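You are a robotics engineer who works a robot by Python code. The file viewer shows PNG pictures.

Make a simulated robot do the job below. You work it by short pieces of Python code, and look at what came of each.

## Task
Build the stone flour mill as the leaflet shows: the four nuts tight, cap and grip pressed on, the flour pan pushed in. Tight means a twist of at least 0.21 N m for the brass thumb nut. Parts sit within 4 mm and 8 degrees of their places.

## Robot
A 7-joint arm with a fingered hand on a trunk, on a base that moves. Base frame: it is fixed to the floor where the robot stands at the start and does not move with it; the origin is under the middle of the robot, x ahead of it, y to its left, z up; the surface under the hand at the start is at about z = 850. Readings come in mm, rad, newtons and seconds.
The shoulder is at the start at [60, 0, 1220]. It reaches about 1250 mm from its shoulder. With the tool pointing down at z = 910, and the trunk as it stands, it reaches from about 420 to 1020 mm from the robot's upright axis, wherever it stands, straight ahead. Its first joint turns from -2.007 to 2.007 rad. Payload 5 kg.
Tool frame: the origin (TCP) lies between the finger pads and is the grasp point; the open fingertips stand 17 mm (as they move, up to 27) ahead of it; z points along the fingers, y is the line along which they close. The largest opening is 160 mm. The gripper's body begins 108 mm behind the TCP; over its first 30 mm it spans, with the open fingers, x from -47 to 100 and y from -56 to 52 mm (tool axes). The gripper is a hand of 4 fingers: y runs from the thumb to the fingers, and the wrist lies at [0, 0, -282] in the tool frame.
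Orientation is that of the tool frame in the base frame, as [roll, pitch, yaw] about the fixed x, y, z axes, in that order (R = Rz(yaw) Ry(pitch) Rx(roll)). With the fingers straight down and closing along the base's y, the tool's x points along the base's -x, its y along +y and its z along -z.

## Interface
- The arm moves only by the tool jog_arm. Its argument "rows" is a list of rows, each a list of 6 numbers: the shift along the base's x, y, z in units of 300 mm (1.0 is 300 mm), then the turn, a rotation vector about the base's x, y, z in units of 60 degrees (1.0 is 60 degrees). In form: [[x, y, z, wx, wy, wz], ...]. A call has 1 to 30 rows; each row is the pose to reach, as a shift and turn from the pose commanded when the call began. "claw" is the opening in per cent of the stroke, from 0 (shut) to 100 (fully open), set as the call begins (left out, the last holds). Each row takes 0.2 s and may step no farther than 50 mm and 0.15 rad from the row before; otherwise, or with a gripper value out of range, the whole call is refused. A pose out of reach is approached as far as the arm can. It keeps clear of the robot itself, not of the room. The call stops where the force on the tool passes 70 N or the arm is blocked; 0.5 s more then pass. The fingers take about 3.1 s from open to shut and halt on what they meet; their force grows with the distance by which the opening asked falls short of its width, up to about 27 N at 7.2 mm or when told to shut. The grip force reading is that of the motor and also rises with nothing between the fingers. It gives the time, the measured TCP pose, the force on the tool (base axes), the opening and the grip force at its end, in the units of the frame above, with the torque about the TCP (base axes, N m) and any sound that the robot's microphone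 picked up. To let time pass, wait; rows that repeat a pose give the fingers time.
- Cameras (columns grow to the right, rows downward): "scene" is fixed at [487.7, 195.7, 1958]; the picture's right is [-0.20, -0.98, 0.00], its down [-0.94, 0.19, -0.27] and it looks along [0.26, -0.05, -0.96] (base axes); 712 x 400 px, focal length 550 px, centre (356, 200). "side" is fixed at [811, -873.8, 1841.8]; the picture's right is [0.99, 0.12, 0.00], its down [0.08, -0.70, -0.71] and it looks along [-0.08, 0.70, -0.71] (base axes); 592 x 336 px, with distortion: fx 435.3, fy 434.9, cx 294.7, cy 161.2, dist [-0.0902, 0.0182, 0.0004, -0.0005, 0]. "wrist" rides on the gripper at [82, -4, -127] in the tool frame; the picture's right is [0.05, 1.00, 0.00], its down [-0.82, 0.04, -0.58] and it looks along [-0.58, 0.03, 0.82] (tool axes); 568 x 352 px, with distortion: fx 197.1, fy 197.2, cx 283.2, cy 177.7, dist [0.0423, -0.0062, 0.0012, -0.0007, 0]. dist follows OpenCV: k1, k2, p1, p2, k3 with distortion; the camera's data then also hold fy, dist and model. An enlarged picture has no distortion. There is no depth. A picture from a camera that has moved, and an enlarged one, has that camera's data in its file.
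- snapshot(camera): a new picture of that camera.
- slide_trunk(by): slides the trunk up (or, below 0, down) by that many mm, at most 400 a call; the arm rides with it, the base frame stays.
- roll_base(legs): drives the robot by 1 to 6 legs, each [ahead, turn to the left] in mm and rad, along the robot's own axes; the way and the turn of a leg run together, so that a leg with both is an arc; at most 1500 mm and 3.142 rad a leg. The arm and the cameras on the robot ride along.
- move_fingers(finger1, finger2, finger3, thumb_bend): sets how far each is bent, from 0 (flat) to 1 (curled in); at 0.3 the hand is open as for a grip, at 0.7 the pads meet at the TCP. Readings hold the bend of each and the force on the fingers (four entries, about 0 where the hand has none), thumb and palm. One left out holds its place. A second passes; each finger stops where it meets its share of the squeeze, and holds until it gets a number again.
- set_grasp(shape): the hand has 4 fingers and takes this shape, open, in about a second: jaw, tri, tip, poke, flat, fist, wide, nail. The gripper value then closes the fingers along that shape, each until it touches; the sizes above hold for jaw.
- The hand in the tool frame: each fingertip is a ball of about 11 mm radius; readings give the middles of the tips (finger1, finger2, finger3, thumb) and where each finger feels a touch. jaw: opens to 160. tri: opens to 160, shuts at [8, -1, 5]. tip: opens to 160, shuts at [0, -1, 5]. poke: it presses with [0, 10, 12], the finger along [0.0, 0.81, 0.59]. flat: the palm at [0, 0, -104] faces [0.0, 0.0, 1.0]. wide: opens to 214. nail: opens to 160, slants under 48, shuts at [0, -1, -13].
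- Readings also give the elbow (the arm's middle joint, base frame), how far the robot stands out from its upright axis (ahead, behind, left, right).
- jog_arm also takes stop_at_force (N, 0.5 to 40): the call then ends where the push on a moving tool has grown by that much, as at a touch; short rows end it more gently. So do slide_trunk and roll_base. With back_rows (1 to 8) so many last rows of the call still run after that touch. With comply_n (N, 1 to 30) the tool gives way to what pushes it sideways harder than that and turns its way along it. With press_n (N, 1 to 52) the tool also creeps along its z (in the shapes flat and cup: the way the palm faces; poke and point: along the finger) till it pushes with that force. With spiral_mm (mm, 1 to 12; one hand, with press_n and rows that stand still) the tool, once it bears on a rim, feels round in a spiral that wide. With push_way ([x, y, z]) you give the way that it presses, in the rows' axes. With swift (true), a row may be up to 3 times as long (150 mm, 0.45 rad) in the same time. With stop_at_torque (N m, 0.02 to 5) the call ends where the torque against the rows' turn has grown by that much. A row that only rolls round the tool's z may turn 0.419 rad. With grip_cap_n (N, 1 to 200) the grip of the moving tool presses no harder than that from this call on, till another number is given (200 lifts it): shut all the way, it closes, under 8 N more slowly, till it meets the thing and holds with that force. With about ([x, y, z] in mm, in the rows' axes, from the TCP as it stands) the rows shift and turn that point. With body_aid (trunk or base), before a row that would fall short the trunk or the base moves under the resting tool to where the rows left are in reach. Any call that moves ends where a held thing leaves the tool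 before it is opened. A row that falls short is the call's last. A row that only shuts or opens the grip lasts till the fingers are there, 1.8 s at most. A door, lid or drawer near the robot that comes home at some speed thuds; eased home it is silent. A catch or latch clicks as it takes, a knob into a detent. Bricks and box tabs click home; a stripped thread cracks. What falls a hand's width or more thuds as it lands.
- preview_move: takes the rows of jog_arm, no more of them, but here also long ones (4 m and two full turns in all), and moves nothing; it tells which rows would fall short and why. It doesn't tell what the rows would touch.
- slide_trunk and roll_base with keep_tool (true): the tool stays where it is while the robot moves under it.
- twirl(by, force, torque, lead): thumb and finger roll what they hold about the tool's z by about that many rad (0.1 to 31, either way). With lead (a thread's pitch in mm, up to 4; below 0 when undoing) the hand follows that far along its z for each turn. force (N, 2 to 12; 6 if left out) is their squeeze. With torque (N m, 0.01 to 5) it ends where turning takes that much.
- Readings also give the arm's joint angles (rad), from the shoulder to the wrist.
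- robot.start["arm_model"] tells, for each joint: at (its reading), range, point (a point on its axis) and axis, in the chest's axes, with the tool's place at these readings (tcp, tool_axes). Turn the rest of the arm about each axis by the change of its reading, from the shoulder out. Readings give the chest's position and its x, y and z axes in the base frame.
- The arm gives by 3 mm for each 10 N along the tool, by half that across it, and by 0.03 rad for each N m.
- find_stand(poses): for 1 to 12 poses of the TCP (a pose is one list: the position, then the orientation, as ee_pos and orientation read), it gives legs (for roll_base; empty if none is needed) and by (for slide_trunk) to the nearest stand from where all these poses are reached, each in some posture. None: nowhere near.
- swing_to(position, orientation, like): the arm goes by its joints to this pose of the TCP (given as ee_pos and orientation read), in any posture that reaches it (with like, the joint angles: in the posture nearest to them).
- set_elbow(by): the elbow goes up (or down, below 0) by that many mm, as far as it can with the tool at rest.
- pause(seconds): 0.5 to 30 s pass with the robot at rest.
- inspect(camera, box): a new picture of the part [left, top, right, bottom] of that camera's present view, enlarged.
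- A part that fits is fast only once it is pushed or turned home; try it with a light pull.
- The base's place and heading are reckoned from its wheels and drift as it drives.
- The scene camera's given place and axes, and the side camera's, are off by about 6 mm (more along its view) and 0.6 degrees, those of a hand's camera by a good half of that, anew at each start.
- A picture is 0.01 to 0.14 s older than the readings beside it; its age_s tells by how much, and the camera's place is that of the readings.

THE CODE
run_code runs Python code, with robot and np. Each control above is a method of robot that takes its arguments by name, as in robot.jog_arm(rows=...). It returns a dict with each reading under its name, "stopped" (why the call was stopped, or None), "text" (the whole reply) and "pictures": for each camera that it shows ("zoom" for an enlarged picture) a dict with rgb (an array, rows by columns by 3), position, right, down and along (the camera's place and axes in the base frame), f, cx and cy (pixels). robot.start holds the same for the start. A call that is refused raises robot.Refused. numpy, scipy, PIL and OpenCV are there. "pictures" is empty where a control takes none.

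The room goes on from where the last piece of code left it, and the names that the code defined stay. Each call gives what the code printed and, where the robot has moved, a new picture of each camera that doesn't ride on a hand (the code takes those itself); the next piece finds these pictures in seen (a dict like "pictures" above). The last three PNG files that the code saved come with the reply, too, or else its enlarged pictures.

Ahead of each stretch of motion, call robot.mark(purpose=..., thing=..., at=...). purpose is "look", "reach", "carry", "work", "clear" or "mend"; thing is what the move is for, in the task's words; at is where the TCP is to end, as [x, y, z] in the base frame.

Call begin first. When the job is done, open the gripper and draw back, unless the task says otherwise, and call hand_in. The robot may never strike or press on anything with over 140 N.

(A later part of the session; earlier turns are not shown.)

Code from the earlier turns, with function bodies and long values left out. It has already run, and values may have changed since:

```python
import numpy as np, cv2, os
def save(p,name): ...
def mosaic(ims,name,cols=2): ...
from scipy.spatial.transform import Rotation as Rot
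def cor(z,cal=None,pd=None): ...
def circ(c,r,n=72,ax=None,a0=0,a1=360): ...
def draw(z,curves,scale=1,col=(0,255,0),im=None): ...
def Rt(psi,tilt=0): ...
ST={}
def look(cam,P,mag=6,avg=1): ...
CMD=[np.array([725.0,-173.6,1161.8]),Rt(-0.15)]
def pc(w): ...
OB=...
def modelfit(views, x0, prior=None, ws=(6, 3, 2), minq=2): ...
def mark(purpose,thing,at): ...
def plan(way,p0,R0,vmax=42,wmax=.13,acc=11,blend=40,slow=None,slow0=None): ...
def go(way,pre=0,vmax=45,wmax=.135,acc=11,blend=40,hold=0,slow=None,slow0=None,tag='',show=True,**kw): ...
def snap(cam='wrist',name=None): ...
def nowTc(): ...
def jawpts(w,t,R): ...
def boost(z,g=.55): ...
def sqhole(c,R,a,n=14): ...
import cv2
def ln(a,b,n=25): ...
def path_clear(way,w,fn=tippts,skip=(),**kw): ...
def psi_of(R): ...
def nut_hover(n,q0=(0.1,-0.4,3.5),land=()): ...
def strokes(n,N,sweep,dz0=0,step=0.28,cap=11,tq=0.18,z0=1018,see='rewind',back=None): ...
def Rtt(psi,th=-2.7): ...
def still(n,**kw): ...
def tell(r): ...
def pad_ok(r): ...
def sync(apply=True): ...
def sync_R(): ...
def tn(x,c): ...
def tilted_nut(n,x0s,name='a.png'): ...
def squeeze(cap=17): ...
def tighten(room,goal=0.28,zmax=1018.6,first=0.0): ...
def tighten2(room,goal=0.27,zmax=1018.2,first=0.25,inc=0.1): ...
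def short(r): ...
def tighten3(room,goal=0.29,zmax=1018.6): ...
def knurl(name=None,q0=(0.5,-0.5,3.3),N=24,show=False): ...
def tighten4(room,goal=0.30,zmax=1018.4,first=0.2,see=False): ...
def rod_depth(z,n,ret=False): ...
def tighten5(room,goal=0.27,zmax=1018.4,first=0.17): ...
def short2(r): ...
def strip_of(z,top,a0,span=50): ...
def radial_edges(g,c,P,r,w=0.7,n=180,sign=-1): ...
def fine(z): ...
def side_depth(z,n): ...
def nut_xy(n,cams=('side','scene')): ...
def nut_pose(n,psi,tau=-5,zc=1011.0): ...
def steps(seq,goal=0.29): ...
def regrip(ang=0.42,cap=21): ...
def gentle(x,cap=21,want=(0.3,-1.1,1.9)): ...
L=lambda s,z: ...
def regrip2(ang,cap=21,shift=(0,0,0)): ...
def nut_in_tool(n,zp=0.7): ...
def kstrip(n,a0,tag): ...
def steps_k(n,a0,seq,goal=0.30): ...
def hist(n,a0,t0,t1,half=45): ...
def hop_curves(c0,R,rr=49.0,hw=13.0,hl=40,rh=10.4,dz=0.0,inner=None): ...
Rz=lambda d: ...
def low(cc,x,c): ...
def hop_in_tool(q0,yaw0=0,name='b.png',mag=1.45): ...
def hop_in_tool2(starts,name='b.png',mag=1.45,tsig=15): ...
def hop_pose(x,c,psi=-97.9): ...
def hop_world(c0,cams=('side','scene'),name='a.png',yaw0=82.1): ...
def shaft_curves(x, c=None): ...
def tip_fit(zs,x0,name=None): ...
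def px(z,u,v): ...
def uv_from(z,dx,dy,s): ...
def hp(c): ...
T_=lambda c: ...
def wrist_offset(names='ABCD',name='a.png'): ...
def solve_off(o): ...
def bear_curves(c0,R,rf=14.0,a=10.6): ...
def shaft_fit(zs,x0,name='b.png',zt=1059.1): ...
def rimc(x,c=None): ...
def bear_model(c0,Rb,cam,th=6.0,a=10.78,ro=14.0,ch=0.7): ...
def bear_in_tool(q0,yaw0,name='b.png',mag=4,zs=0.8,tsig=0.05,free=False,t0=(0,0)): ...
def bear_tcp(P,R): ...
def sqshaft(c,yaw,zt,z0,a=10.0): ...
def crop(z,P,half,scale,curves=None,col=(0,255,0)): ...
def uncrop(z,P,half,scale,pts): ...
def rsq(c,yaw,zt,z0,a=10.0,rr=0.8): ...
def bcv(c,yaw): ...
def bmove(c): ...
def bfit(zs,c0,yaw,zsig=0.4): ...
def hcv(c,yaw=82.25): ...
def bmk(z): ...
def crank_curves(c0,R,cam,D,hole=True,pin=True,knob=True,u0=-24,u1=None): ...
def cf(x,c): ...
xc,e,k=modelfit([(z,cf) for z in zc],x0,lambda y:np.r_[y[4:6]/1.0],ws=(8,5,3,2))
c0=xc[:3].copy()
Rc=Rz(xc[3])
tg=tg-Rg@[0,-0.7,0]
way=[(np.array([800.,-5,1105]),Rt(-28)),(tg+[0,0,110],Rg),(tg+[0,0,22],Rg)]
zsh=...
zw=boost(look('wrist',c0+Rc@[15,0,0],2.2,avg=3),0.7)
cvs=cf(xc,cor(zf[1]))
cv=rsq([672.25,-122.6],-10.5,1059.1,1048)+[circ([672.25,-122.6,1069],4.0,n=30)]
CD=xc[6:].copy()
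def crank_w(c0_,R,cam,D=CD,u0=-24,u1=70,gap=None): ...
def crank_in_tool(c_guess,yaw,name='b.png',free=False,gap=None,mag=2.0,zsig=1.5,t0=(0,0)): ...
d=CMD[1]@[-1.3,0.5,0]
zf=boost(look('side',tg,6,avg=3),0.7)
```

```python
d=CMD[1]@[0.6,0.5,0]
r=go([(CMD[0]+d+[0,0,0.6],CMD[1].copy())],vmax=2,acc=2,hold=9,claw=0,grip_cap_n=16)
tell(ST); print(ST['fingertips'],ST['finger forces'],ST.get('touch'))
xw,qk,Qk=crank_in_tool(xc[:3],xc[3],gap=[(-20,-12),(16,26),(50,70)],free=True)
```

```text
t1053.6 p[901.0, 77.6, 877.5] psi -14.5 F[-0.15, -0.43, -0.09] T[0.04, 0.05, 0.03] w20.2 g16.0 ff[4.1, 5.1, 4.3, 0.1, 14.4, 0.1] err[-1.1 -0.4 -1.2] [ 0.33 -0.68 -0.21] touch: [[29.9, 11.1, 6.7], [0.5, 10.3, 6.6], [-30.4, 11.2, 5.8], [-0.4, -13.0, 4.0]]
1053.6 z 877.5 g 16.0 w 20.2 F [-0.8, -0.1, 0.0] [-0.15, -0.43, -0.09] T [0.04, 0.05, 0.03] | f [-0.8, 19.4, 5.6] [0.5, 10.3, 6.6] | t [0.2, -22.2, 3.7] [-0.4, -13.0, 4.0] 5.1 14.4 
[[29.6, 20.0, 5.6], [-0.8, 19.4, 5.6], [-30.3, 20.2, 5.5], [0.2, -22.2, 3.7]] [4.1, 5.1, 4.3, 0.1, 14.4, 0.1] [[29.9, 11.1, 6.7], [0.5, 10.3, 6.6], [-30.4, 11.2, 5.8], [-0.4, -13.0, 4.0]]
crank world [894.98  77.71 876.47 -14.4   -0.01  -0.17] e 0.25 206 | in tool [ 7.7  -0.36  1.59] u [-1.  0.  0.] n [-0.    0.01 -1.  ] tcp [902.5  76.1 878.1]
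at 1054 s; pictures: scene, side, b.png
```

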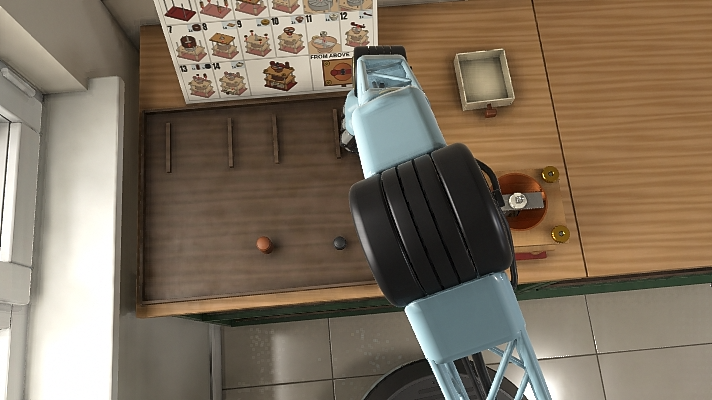

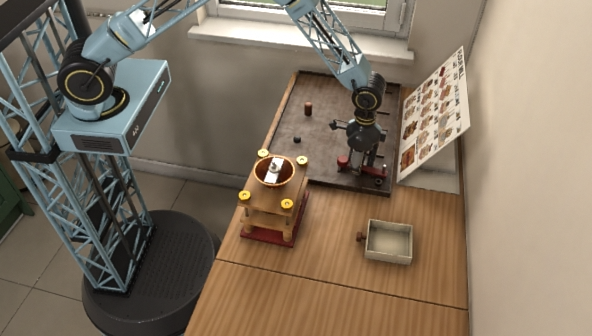

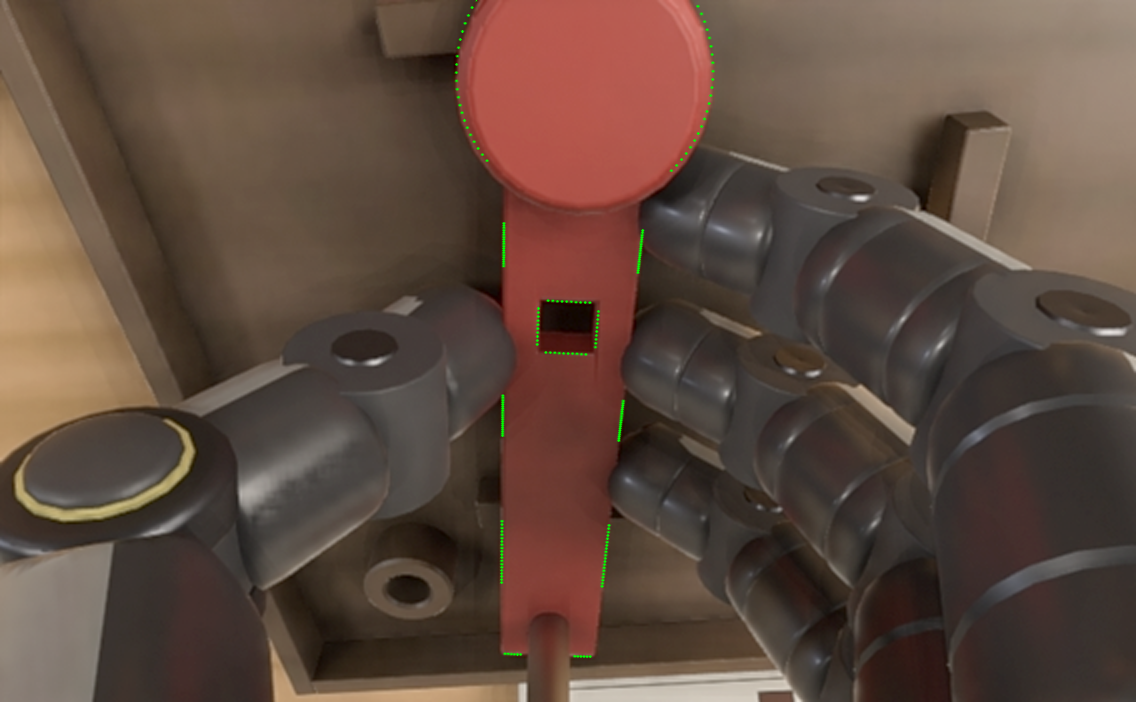

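```python
mark('carry','crank',[671,-130,1058])
r=go([(CMD[0]+[0,0,36],CMD[1].copy())],vmax=9,acc=3,hold=2)
tell(ST); print(ST['fingertips'],ST['finger forces'],ST.get('touch'))
t_,R_=nowTc()
xw,qk,Qk=crank_in_tool(t_+R_@qk,xc[3],gap=[(-20,-12),(16,26),(50,70)],free=True)
```

```text
t1055.3 p[901.3, 77.2, 913.4] psi -14.4 F[-0.11, 0.14, -3.52] T[0.0, 0.02, 0.01] w20.0 g15.9 ff[4.7, 5.1, 4.3, 0.0, 14.3, 0.0] err[-0.8 -0.8 -1.3] [ 0.18 -0.58 -0.15] touch: [[30.3, 11.1, 6.6], [-0.3, 10.9, 6.1], [-29.9, 11.5, 5.7], [-0.3, -13.2, 4.5]]
1055.3 z 913.4 g 15.9 w 20.0 F [-0.5, -0.6, -3.4] [-0.11, 0.14, -3.52] T [0.0, 0.02, 0.01] | f [-0.8, 19.4, 5.6] [-0.3, 10.9, 6.1] | t [-0.3, -22.2, 4.0] [-0.3, -13.2, 4.5] 5.1 14.3 
[[29.6, 20.0, 5.6], [-0.8, 19.4, 5.6], [-30.3, 20.2, 5.5], [-0.3, -22.2, 4.0]] [4.7, 5.1, 4.3, 0.0, 14.3, 0.0] [[30.3, 11.1, 6.6], [-0.3, 10.9, 6.1], [-29.9, 11.5, 5.7], [-0.3, -13.2, 4.5]]
crank world [893.63  79.5  912.36 -14.45  -1.07  -0.95] e 0.44 202 | in tool [ 7.36 -0.16  2.65] u [-1.    0.   -0.01] n [ 0.01  0.02 -1.  ] tcp [900.8  77.8 915.1]
at 1055 s; pictures: scene, side, b.png
```

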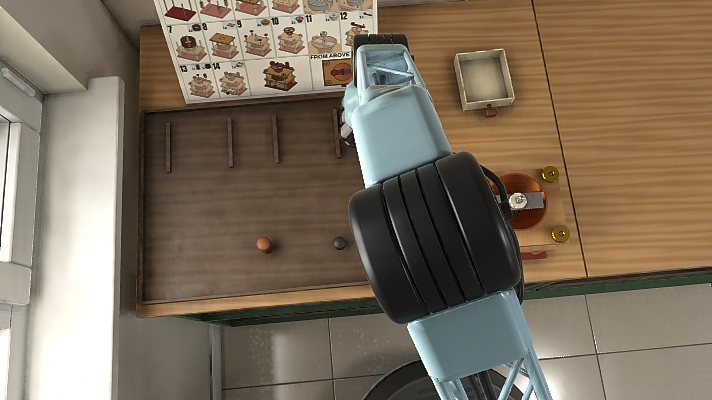

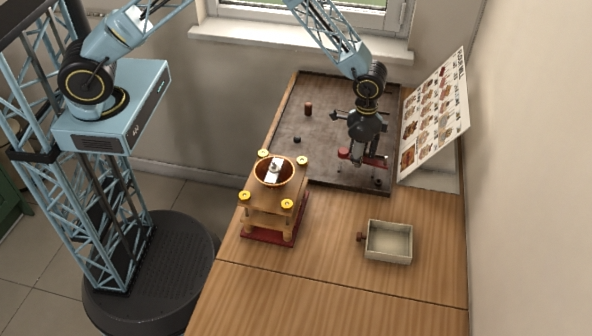

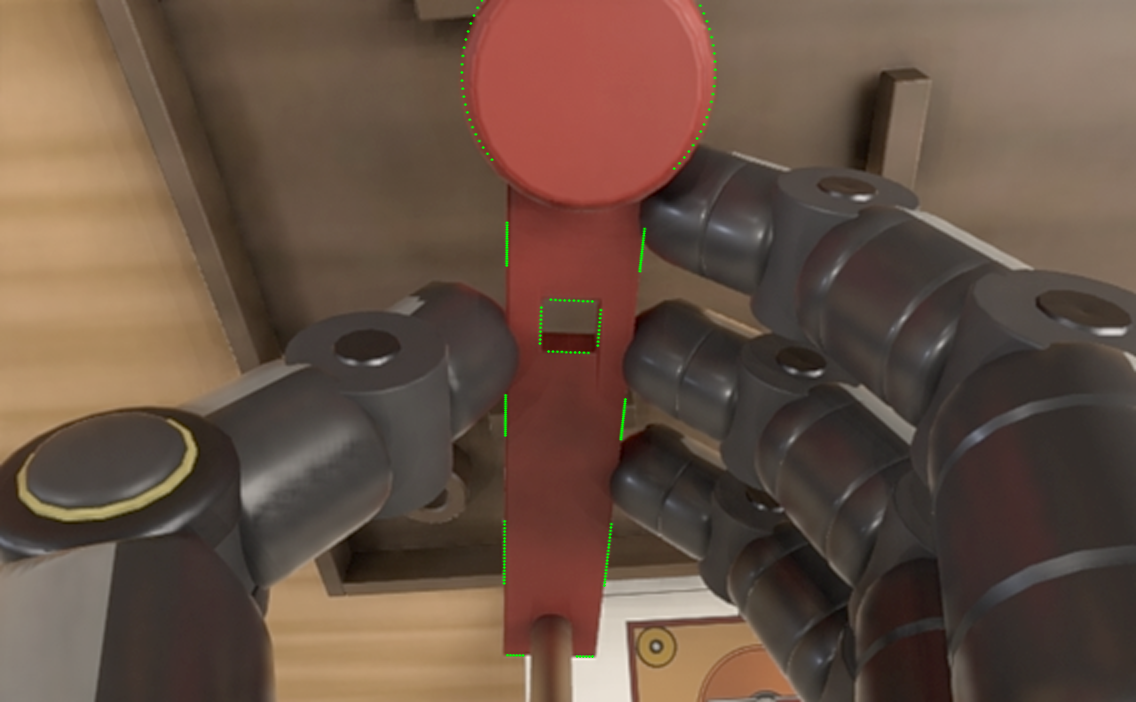

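```python
zprev=boost(look('wrist',nowTc()[0]+nowTc()[1]@qk,4,avg=3),0.7); zprev_pts=None
r=go([(CMD[0]+[-4,-4,45],Rt(-17)),(CMD[0]+[-16,-14,95],Rt(-22))],vmax=22,acc=5,hold=0)
tell(ST); print(ST['fingertips'],ST['finger forces'],ST.get('touch'))
t_,R_=nowTc()
xw,qk2,Qk2=crank_in_tool(t_+R_@qk,psi_of(R_),gap=[(-20,-12),(16,26),(50,70)],free=True)
```

```text
t1057.5 p[885.1, 64.3, 1008.9] psi -22.2 F[-0.1, -0.7, -4.1] T[-0.01, 0.05, -0.01] w20.0 g15.5 ff[4.6, 5.2, 4.5, 0.1, 14.2, 0.0] err[-1.   0.3 -0.8] [-0.25 -0.52 -0.21] touch: [[29.9, 11.6, 5.9], [-0.1, 10.4, 6.2], [-29.8, 10.7, 6.4], [0.0, -12.8, 4.2]]
1057.5 z 1008.9 g 15.5 w 20.0 F [-0.1, -0.7, -4.1] [-0.11, 0.14, -3.52] T [-0.01, 0.05, -0.01] | f [-0.8, 19.4, 5.6] [-0.1, 10.4, 6.2] | t [-0.3, -22.2, 4.0] [0.0, -12.8, 4.2] 5.2 14.2 
[[29.6, 20.0, 5.6], [-0.8, 19.4, 5.6], [-30.3, 20.2, 5.5], [-0.3, -22.2, 4.0]] [4.6, 5.2, 4.5, 0.1, 14.2, 0.0] [[29.9, 11.6, 5.9], [-0.1, 10.4, 6.2], [-29.8, 10.7, 6.4], [0.0, -12.8, 4.2]]
crank world [ 877.98   65.64 1006.15  -21.98   -0.91   -0.89] e 0.25 209 | in tool [ 7.38 -0.21  2.76] u [-1.    0.   -0.01] n [ 0.01  0.02 -1.  ] tcp [ 884.9   63.1 1009. ]
at 1058 s; pictures: scene, side, b.png
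```

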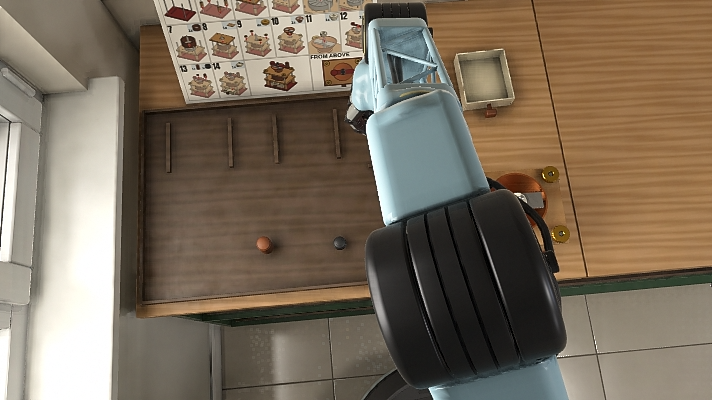

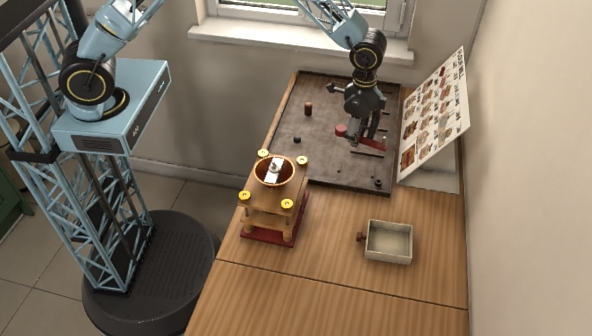

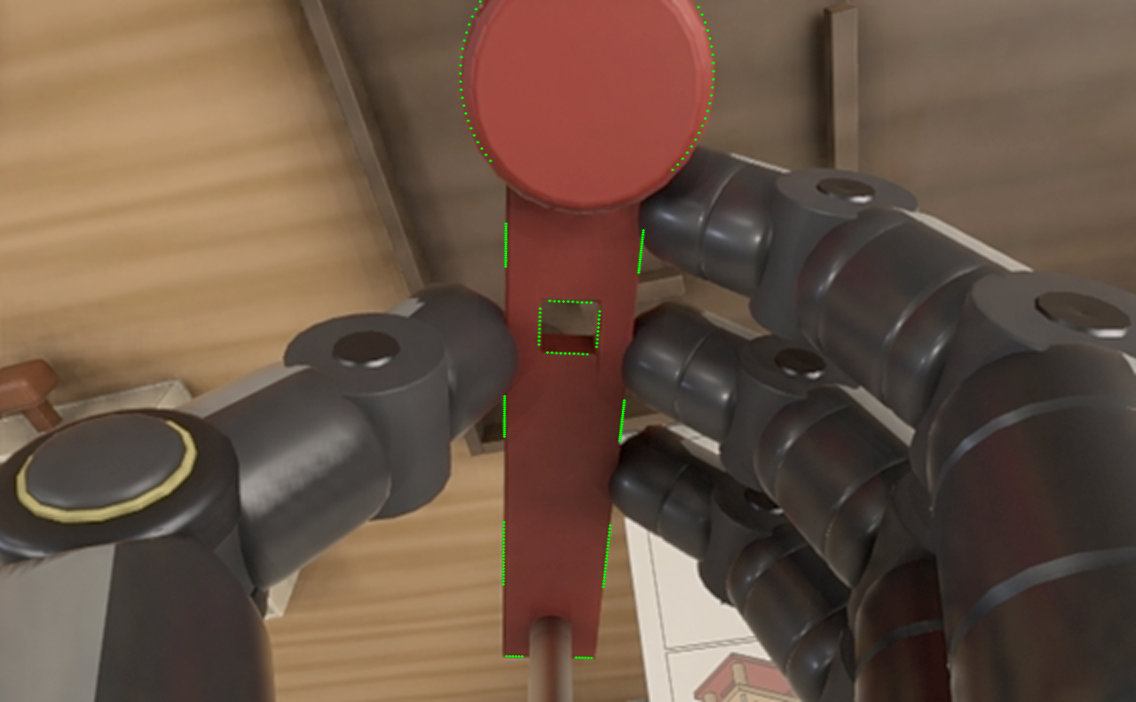

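```python
qk=(qk+qk2)/2
Rk=Rt(-100.5)
pk=np.array([672.3,-122.5,1083.0])-Rk@qk+[1.0,-0.3,0.8]
way=[(np.array([850,30,1095]),Rt(-38)),(np.array([730,-85,1118]),Rt(-86)),(pk+[0,0,28],Rk),(pk,Rk)]
print(pk); path_clear(way,20,jawpts,vmax=32,acc=5,blend=40,wmax=0.11)
pl=plan(way,CMD[0],CMD[1],vmax=32,acc=5,blend=40,wmax=0.11)
# clearance of the crank itself
cp=np.array([[u,v,-8.1] for u in np.linspace(-64,97,20) for v in(-18,0,18)])
for p,wv in pl:
    R=Rot.from_rotvec(wv).as_matrix()@CMD[1]; W=p+(qk+cp@Qk2.T)@R.T
    print(np.round(p),round(psi_of(R)),{k:round(float(np.min(OB[k](W))),1) for k in('shaft','hopper','nutB','mill')})
```

```text
[ 672.14 -130.08 1086.51]
19 {'shaft': (5.9, 0, [672.0, -130.0, 1087.0]), 'hopper': (25.6, 0, [672.0, -130.0, 1087.0])}
[ 884.   62. 1014.] -23 {'shaft': 233.5, 'hopper': 187.7, 'nutB': 130.0, 'mill': 124.7}
[ 880.   58. 1024.] -25 {'shaft': 230.2, 'hopper': 184.4, 'nutB': 126.9, 'mill': 122.4}
[ 874.   53. 1037.] -27 {'shaft': 225.4, 'hopper': 179.6, 'nutB': 123.1, 'mill': 120.6}
[ 867.   46. 1056.] -31 {'shaft': 219.3, 'hopper': 173.5, 'nutB': 120.6, 'mill': 120.1}
[ 857.   36. 1077.] -35 {'shaft': 211.4, 'hopper': 167.3, 'nutB': 120.1, 'mill': 122.3}
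[ 843.   23. 1094.] -41 {'shaft': 197.7, 'hopper': 156.7, 'nutB': 116.1, 'mill': 120.9}
[ 828.    9. 1099.] -47 {'shaft': 179.9, 'hopper': 140.6, 'nutB': 105.8, 'mill': 112.7}
[ 813.   -6. 1102.] -53 {'shaft': 159.7, 'hopper': 122.3, 'nutB': 95.5, 'mill': 104.8}
[ 797.  -20. 1105.] -59 {'shaft': 138.2, 'hopper': 103.7, 'nutB': 88.3, 'mill': 100.1}
[ 782.  -35. 1108.] -65 {'shaft': 116.3, 'hopper': 86.4, 'nutB': 85.4, 'mill': 99.3}
[ 767.  -49. 1111.] -71 {'shaft': 94.9, 'hopper': 72.3, 'nutB': 86.8, 'mill': 101.7}
[ 752.  -64. 1114.] -77 {'shaft': 75.1, 'hopper': 64.2, 'nutB': 89.4, 'mill': 104.2}
[ 736.  -79. 1116.] -83 {'shaft': 57.9, 'hopper': 63.1, 'nutB': 91.5, 'mill': 106.4}
[ 717.  -95. 1117.] -89 {'shaft': 43.0, 'hopper': 63.3, 'nutB': 92.0, 'mill': 106.9}
[ 697. -111. 1116.] -94 {'shaft': 36.1, 'hopper': 61.8, 'nutB': 91.0, 'mill': 105.8}
[ 681. -123. 1113.] -98 {'shaft': 32.9, 'hopper': 58.7, 'nutB': 88.9, 'mill': 102.9}
[ 672. -130. 1103.] -100 {'shaft': 22.2, 'hopper': 48.2, 'nutB': 80.2, 'mill': 92.4}
[ 672. -130. 1092.] -101 {'shaft': 11.4, 'hopper': 37.3, 'nutB': 69.8, 'mill': 81.6}
[ 672. -130. 1087.] -101 {'shaft': 6.1, 'hopper': 32.0, 'nutB': 64.7, 'mill': 76.3}
at 1058 s; pictures: none, as the robot has not moved
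```

```python
r=go(way,vmax=32,acc=5,blend=40,wmax=0.11,hold=2)
tell(ST); print(ST['fingertips'],ST['finger forces'],ST.get('touch'))
t_,R_=nowTc()
xw,qk2,Qk2=crank_in_tool(t_+R_@qk,psi_of(R_),gap=[(-20,-12),(16,26),(50,70)],free=True)
zs=[boost(look('scene',[672,-135,1075],4.5,avg=3),0.75),boost(look('side',[672,-135,1075],6,avg=3),0.75)]
mosaic([cv2.resize(z['rgb'],None,fx=1.5,fy=1.5,interpolation=cv2.INTER_CUBIC) for z in zs],'a.png',cols=2)
```

```text
t1061.9 p[669.6, -130.0, 1085.6] psi -100.6 F[0.06, 0.32, -3.14] T[-0.02, 0.0, -0.03] w20.4 g16.7 ff[5.3, 4.8, 4.2, 0.0, 14.3, 0.0] err[-2.5  0.1 -0.9] [-0.75 -0.25 -0.14] touch: [[29.9, 11.1, 5.7], [-0.2, 10.9, 6.0], [-29.8, 12.4, 5.5], [0.1, -12.7, 4.4]]
1061.9 z 1085.6 g 16.7 w 20.4 F [0.5, 0.0, -3.0] [0.06, 0.32, -3.14] T [-0.02, 0.0, -0.03] | f [-0.8, 19.4, 5.6] [-0.2, 10.9, 6.0] | t [0.5, -23.5, 4.0] [0.1, -12.7, 4.4] 4.8 14.3 
[[30.1, 19.0, 5.6], [-0.8, 19.4, 5.6], [-30.3, 20.2, 5.5], [0.5, -23.5, 4.0]] [5.3, 4.8, 4.2, 0.0, 14.3, 0.0] [[29.9, 11.1, 5.7], [-0.2, 10.9, 6.0], [-29.8, 12.4, 5.5], [0.1, -12.7, 4.4]]
crank world [ 671.07 -122.88 1082.66 -100.37   -0.35   -1.04] e 0.33 188 | in tool [ 7.15 -0.3   3.31] u [-1.    0.01 -0.01] n [ 0.01  0.01 -1.  ] tcp [ 670.  -129.9 1086. ]
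at 1062 s; pictures: scene, side, b.png
```

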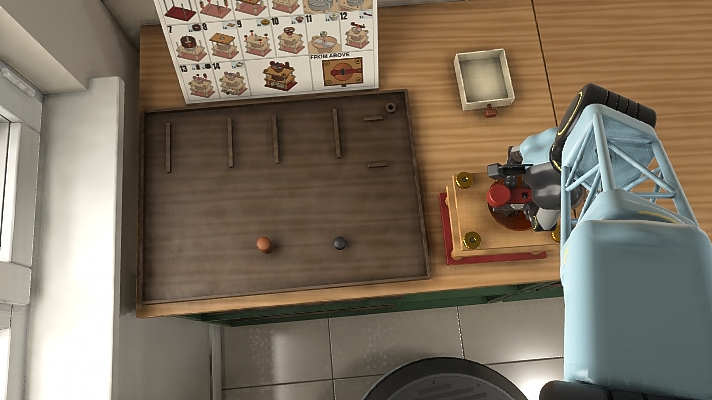

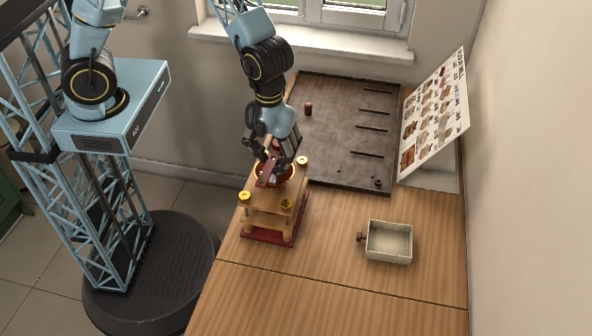

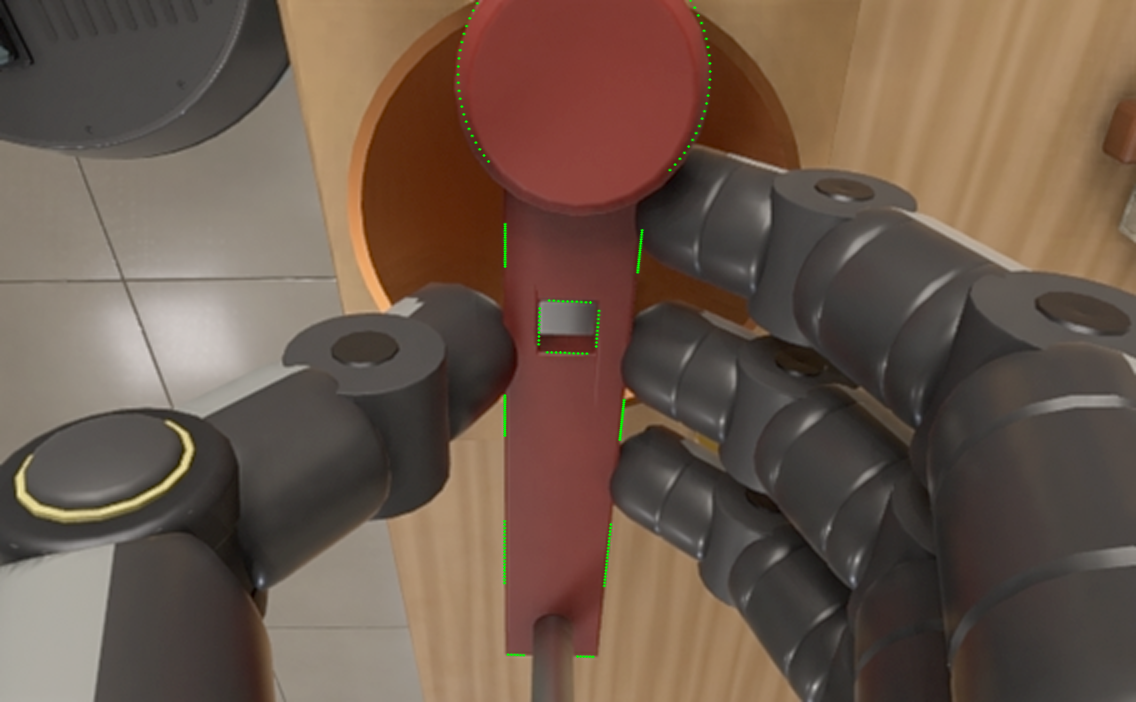

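```python
def cfx(x,c):
    hw,th,Lend,a,uk,rk,hk,up,hp=CD
    R=Rz(x[3])@Rot.from_euler('xy',x[4:6],degrees=True).as_matrix(); T=lambda P: np.array(x[:3])+np.atleast_2d(P)@R.T
    v=R.T@(c['position']-np.array(x[:3]))
    if c['cam']=='scene':
        an=np.degrees(np.arctan2(v[1],v[0]-uk))
        return sqhole(x[:3],R,a)+[T(ln([-22,s*hw,0],[-8,s*hw,0],14)) for s in(1,)]+[T(circ([uk,0,hk],15.9,n=40,a0=120,a1=400))]
    return [T(ln([45,s*hw,0],[Lend-2,s*hw,0],30)) for s in(-1,1)]+[T(ln([Lend,-hw+1,0],[Lend,hw-1,0],14)),T(ln([Lend,-hw+1,-th],[Lend,hw-1,-th],14))]+sqhole(x[:3],R,a)
xf,e,k=modelfit([(z,cfx) for z in zs],xw,lambda y:np.r_[(y[2]-1082.6)/0.7,(y[4:6]-[-0.5,-0.9])/0.7],ws=(6,4,3,2))
print(np.round(xf,2),e,k)
mosaic([crop(zs[0],[672,-112,1080],140,3,cfx(xf,cor(zs[0]))),crop(zs[1],[668,-150,1080],140,3,cfx(xf,cor(zs[1]))+[circ([672.3,-122.5,1048.2],14.07)])],'a.png')
zw=boost(look('wrist',[672,-122,1045],2.2,avg=3),0.7)
def hf(x,c): return [circ([x[0],x[1],1040.2],r_,n=30,a0=a0,a1=a1) for r_ in(52,49.07) for a0,a1 in((118,195),(20,48))]
xh,e,k=modelfit([(zw,hf)],[671.85,-122.9],ws=(6,4,2)); print('hopper in wrist frame',xh,e,k)
save(draw(zw,hf(xh,0),scale=2),'b.png')
```

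```text
[ 670.59 -123.75 1084.85  -99.94    0.03   -0.24] 0.4161628581723603 197
hopper in wrist frame [ 672.67 -122.12] 0.2287737062007042 119
at 1062 s; pictures: a.png, b.png
```

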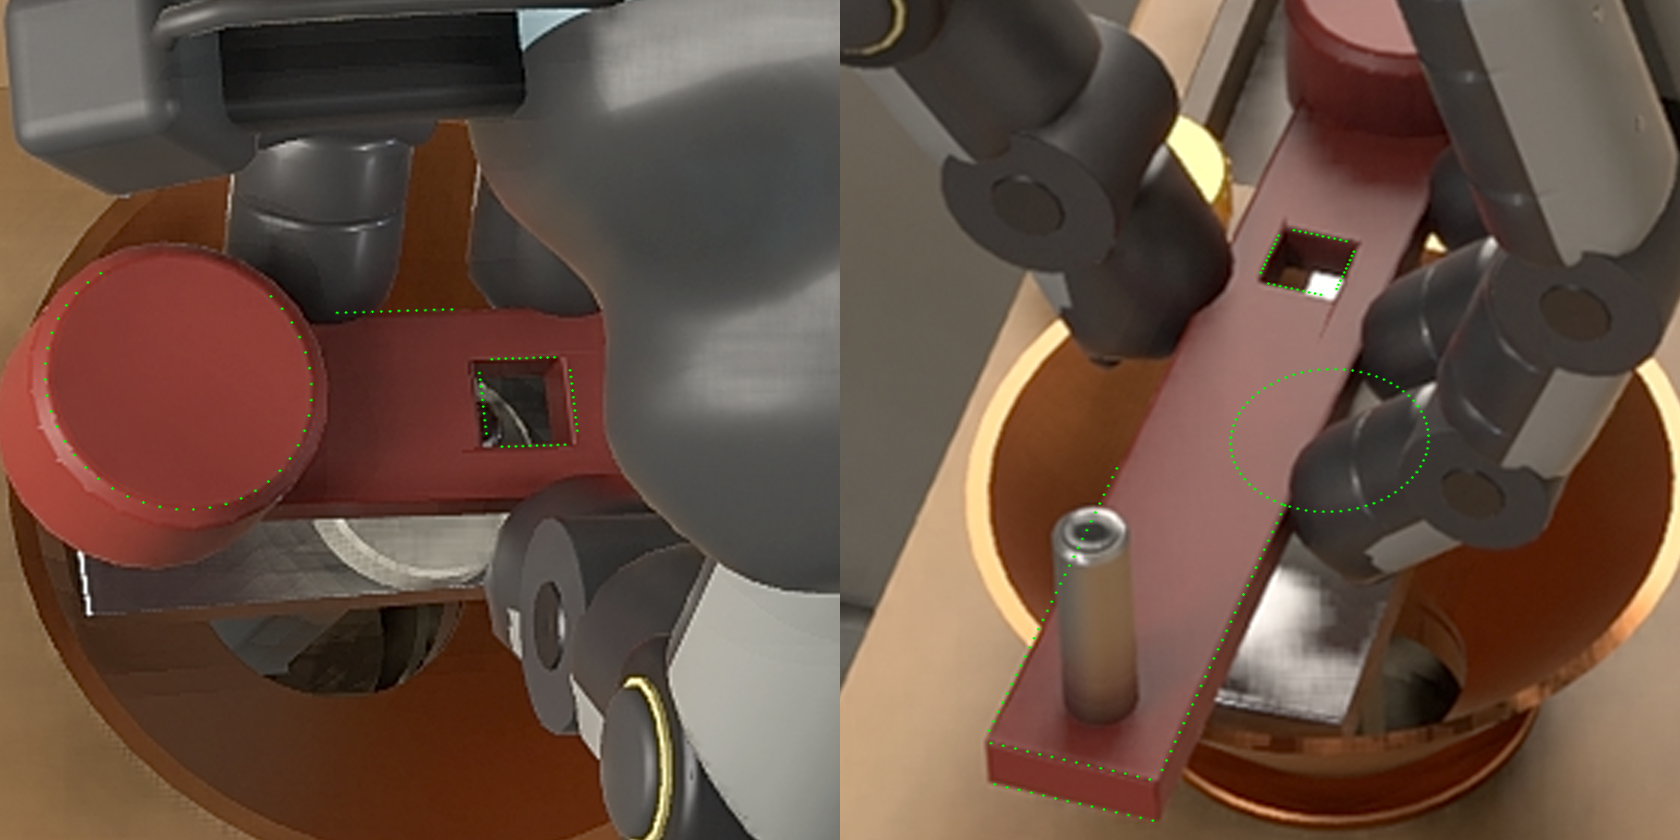

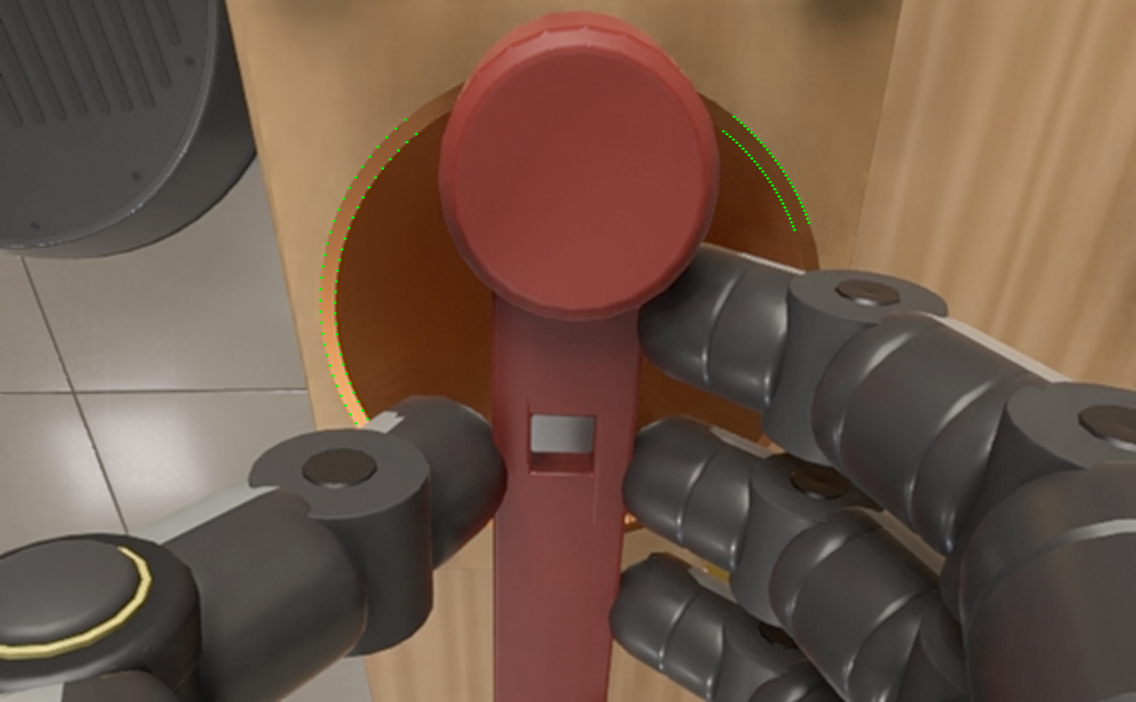

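```python
zs2=[boost(look('scene',[671,-123,1083],6,avg=4),0.7),boost(look('side',[671,-123,1083],6,avg=4),0.7)]
def hq(x,c): return sqhole(x[:3],Rz(-100.3),x[3],n=20)
for st in ([670.6,-122.9,1084,11.0],[670.3,-122.5,1083,11.0]):
    xq,e,k=modelfit([(z,hq) for z in zs2],st,ws=(4,3,2)); print(np.round(xq,2),e,k)
mosaic([crop(z,xq[:3],50,7,hq(xq,0)) for z in zs2],'a.png')
```

```text
[ 670.74 -123.22 1084.27   11.06] 0.26425976248664884 125
[ 670.74 -123.22 1084.27   11.06] 0.25845590734436513 125
at 1062 s; pictures: a.png
```

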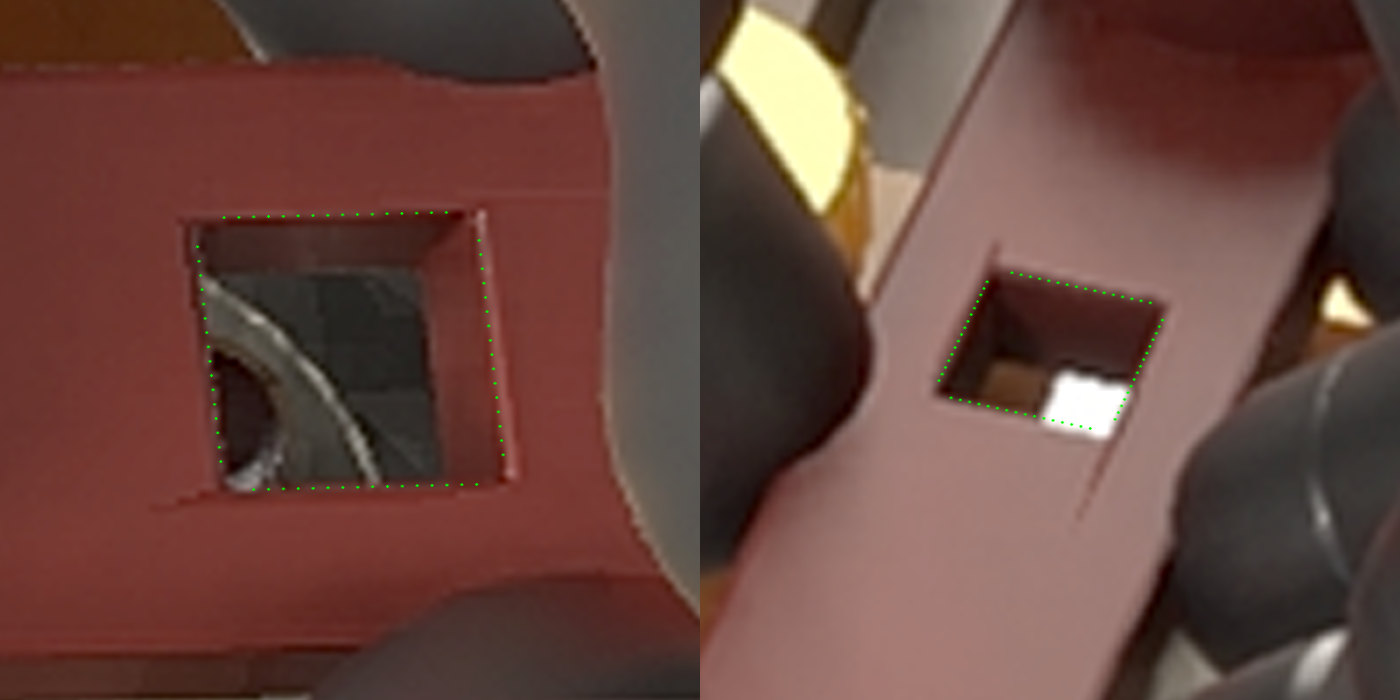

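```python
R1=Rz(-0.3)@CMD[1]
r=go([(CMD[0]+[1.2,0.55,-3],R1),(CMD[0]+[1.2,0.55,-15.2],R1)],vmax=3,acc=2,blend=1,hold=2,stop_at_force=2)
tell(ST)
zs2=[boost(look('scene',[672,-123,1069],6,avg=4),0.7),boost(look('side',[672,-123,1069],6,avg=4),0.7),boost(look('wrist',[672,-123,1069],6,avg=3),0.7)]
xq,e,k=modelfit([(z,hq) for z in zs2[:2]],[672.3,-122.6,1069,11],lambda y:[(y[3]-11.06)/0.05],ws=(5,3,2)); print(np.round(xq,2),e,k)
mosaic([crop(z,xq[:3],h,s,hq(xq,0)) for z,h,s in zip(zs2,(50,50,100),(6,6,3))],'a.png',cols=3)
```

```text
t1063.7 p[671.3, -127.9, 1069.9] psi -101.1 F[0.11, -0.11, -3.75] T[-0.02, 0.05, -0.01] w20.4 g15.9 ff[5.2, 4.8, 4.1, 0.0, 14.2, 0.0] err[-2.   1.6 -1.4] [-0.85 -0.16 -0.3 ] touch: [[30.1, 10.6, 5.3], [0.0, 11.5, 5.4], [-29.7, 11.5, 6.3], [0.1, -12.8, 4.2]]
1063.7 z 1069.9 g 15.9 w 20.4 F [-0.8, 0.1, -3.5] [0.11, -0.11, -3.75] T [-0.02, 0.05, -0.01] | f [-0.8, 19.4, 5.6] [0.0, 11.5, 5.4] | t [0.5, -23.5, 4.0] [0.1, -12.8, 4.2] 4.8 14.2 
[ 671.83 -122.59 1068.74   11.08] 0.25574103959091204 121
at 1064 s; pictures: scene, side, a.png
```

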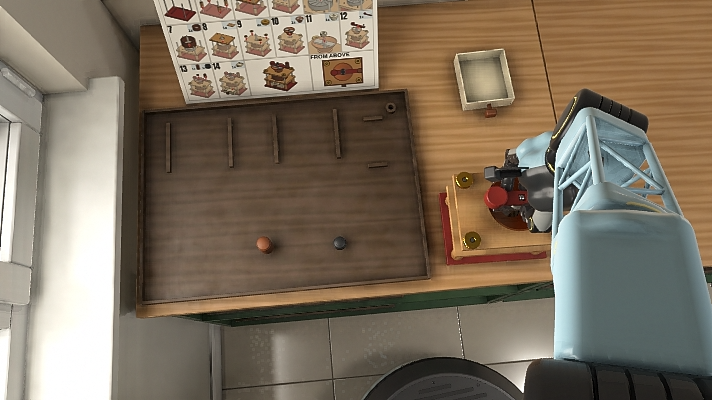

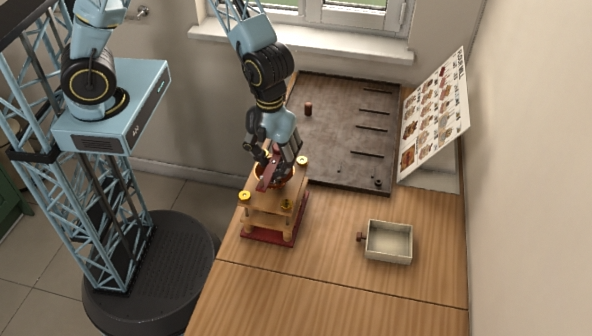

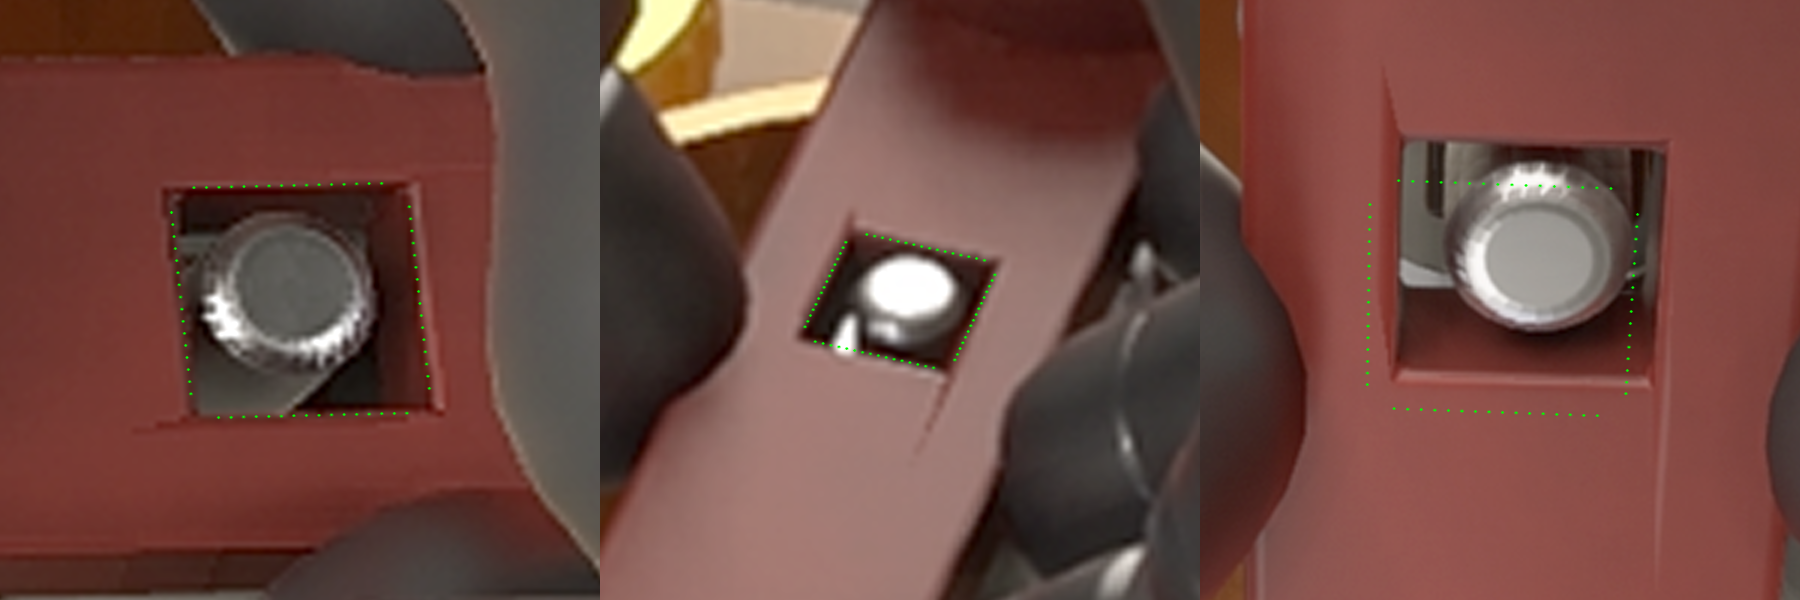

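```python
P0=CMD[0].copy()
r=go([(CMD[0]+[0.65,0.4,-0.8],CMD[1].copy()),(CMD[0]+[0.65,0.4,-12.5],CMD[1].copy())],vmax=2,acc=1.5,blend=0.3,hold=1,stop_at_force=2)
tell(ST); print(CMD[0]-P0)
zs2=[boost(look('scene',[672,-123,1060],6,avg=4),0.7),boost(look('side',[672,-123,1060],6,avg=4),0.7),boost(look('wrist',[672,-123,1060],4,avg=3),0.7)]
zz=1068.7+(CMD[0]-P0)[2]
xq,e,k=modelfit([(z,cfx) for z in zs2[:2]],[672.3,-123.0,zz,-100.4,0,-0.3],lambda y:np.r_[(y[2]-zz)/1.5,(y[4:6]-[0,-0.3])/0.7],ws=(5,3,2)); print(np.round(xq,2),e,k)
mosaic([crop(z,xq[:3],h,s) for z,h,s in zip(zs2,(150,150,150),(2,2,2))],'a.png',cols=3)
```

```text
t1065.5 p[672.4, -128.9, 1058.2] psi -101.1 F[-0.2, 0.2, -3.7] T[-0.04, 0.03, -0.05] w20.4 g16.1 ff[5.3, 4.8, 4.3, 0.0, 14.2, 0.0] err[-1.6  0.2 -0.6] [-0.85 -0.16 -0.3 ] touch: [[29.5, 11.3, 6.1], [1.0, 11.0, 6.1], [-29.4, 11.8, 5.6], [0.0, -12.6, 4.4]]
1065.5 z 1058.2 g 16.1 w 20.4 F [-0.2, 0.2, -3.7] [0.11, -0.11, -3.75] T [-0.04, 0.03, -0.05] | f [-0.8, 19.4, 5.6] [1.0, 11.0, 6.1] | t [0.5, -23.5, 4.0] [0.0, -12.6, 4.4] 4.8 14.2 
[  0.65   0.4  -12.5 ]
[ 672.87 -122.68 1058.18 -100.1    -0.27    0.26] 0.49460126641068636 159
at 1066 s; pictures: scene, side, a.png
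```

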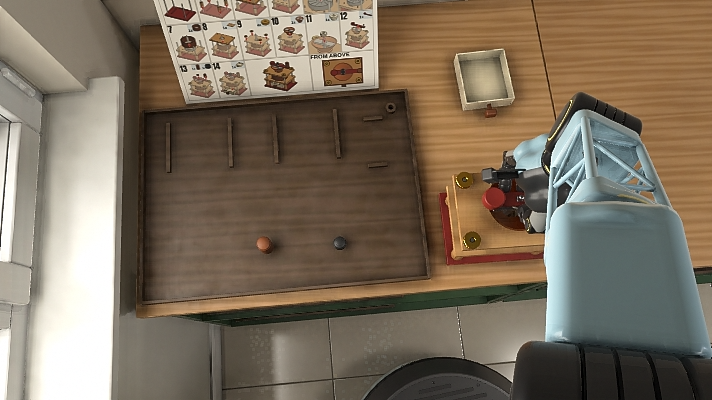

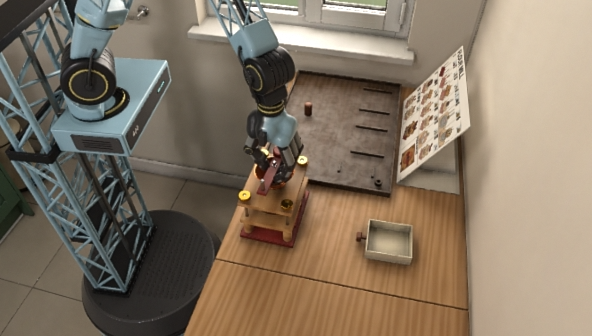

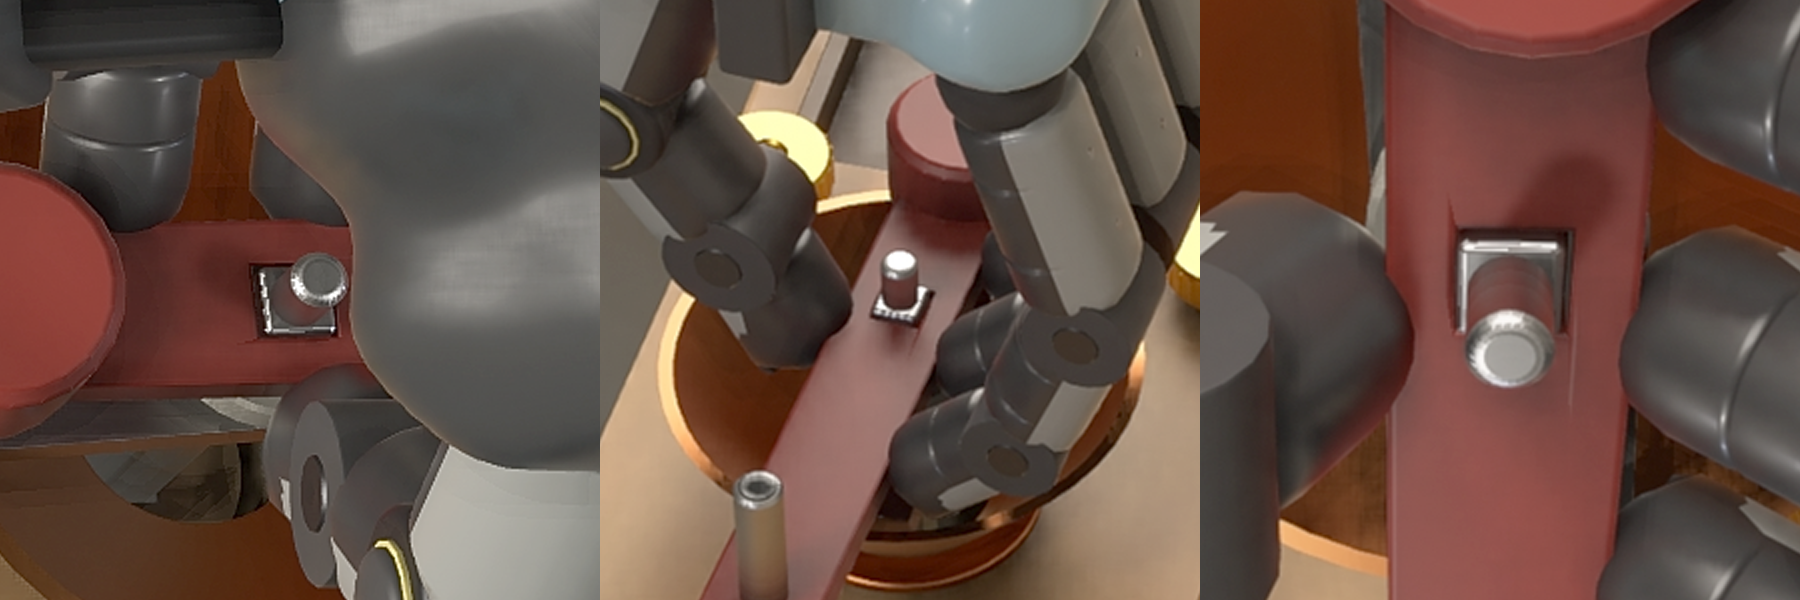

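```python
P0=CMD[0].copy(); R0=CMD[1].copy(); R1=Rz(2.0)@R0
dp=(R0-R1)@qk
r=go([(P0+dp+[-0.2,0,-1.0],R1),(P0+dp+[-0.2,0,-4.5],R1)],vmax=0.8,acc=0.8,blend=0.3,wmax=0.02,hold=1,stop_at_force=2.5)
tell(ST); print(CMD[0]-P0, ST['finger forces'],ST.get('touch'))
zs2=[boost(look('scene',[672,-123,1060],6,avg=4),0.7),boost(look('side',[672,-123,1060],6,avg=4),0.7),boost(look('wrist',[672,-123,1060],4,avg=3),0.7)]
mosaic([crop(z,[672,-123,1057],h,s) for z,h,s in zip(zs2,(150,150,150),(2,2,2))],'a.png',cols=3)
xq,e,k=modelfit([(z,cfx) for z in zs2[:2]],[672.5,-122.8,1056.5,-98.5,0,0],lambda y:np.r_[(y[2]-1056.5)/2,(y[4:6]-[0,0])/0.7],ws=(5,3,2)); print(np.round(xq,2),e,k)
```

```text
t1066.5 p[672.6, -128.8, 1058.1] psi -99.7 F[-0.4, 0.6, -2.4] T[0.02, -0.02, 0.0] w18.8 g16.0 ff[3.6, 4.4, 4.0, 0.1, 12.3, 0.0] err[-1.4  0.4  3.8] [-0.46 -0.31 -0.87] STOP: stopped in row 3: the force on the tool changed by as much as was asked; the commanded pose now lies on the row's line, as far along as the tool got touch: [[29.5, 11.2, 6.5], [0.4, 11.1, 6.0], [-29.9, 11.7, 5.3], [0.6, -13.1, 3.8]] | stopped in row 3: the force on the tool changed by as much as was asked; the commanded pose now lies on the row's line, as far along as the tool got
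1066.5 z 1058.1 g 16.0 w 18.8 F [-0.4, 0.6, -2.4] [0.11, -0.11, -3.75] T [0.02, -0.02, 0.0] | f [-0.2, 17.4, 6.5] [0.4, 11.1, 6.0] | t [-0.8, -20.0, 3.4] [0.6, -13.1, 3.8] 4.4 12.3 stopped in row 3: the force on the tool changed by as much as was asked; the commanded pose now lies on the row's line, as far along as the tool got
[-1.39  0.33 -0.71] [3.6, 4.4, 4.0, 0.1, 12.3, 0.0] [[29.5, 11.2, 6.5], [0.4, 11.1, 6.0], [-29.9, 11.7, 5.3], [0.6, -13.1, 3.8]]
[ 673.09 -122.03 1057.69  -99.12    0.53    1.46] 0.4173604636801652 162
at 1067 s; pictures: scene, side, a.png
```

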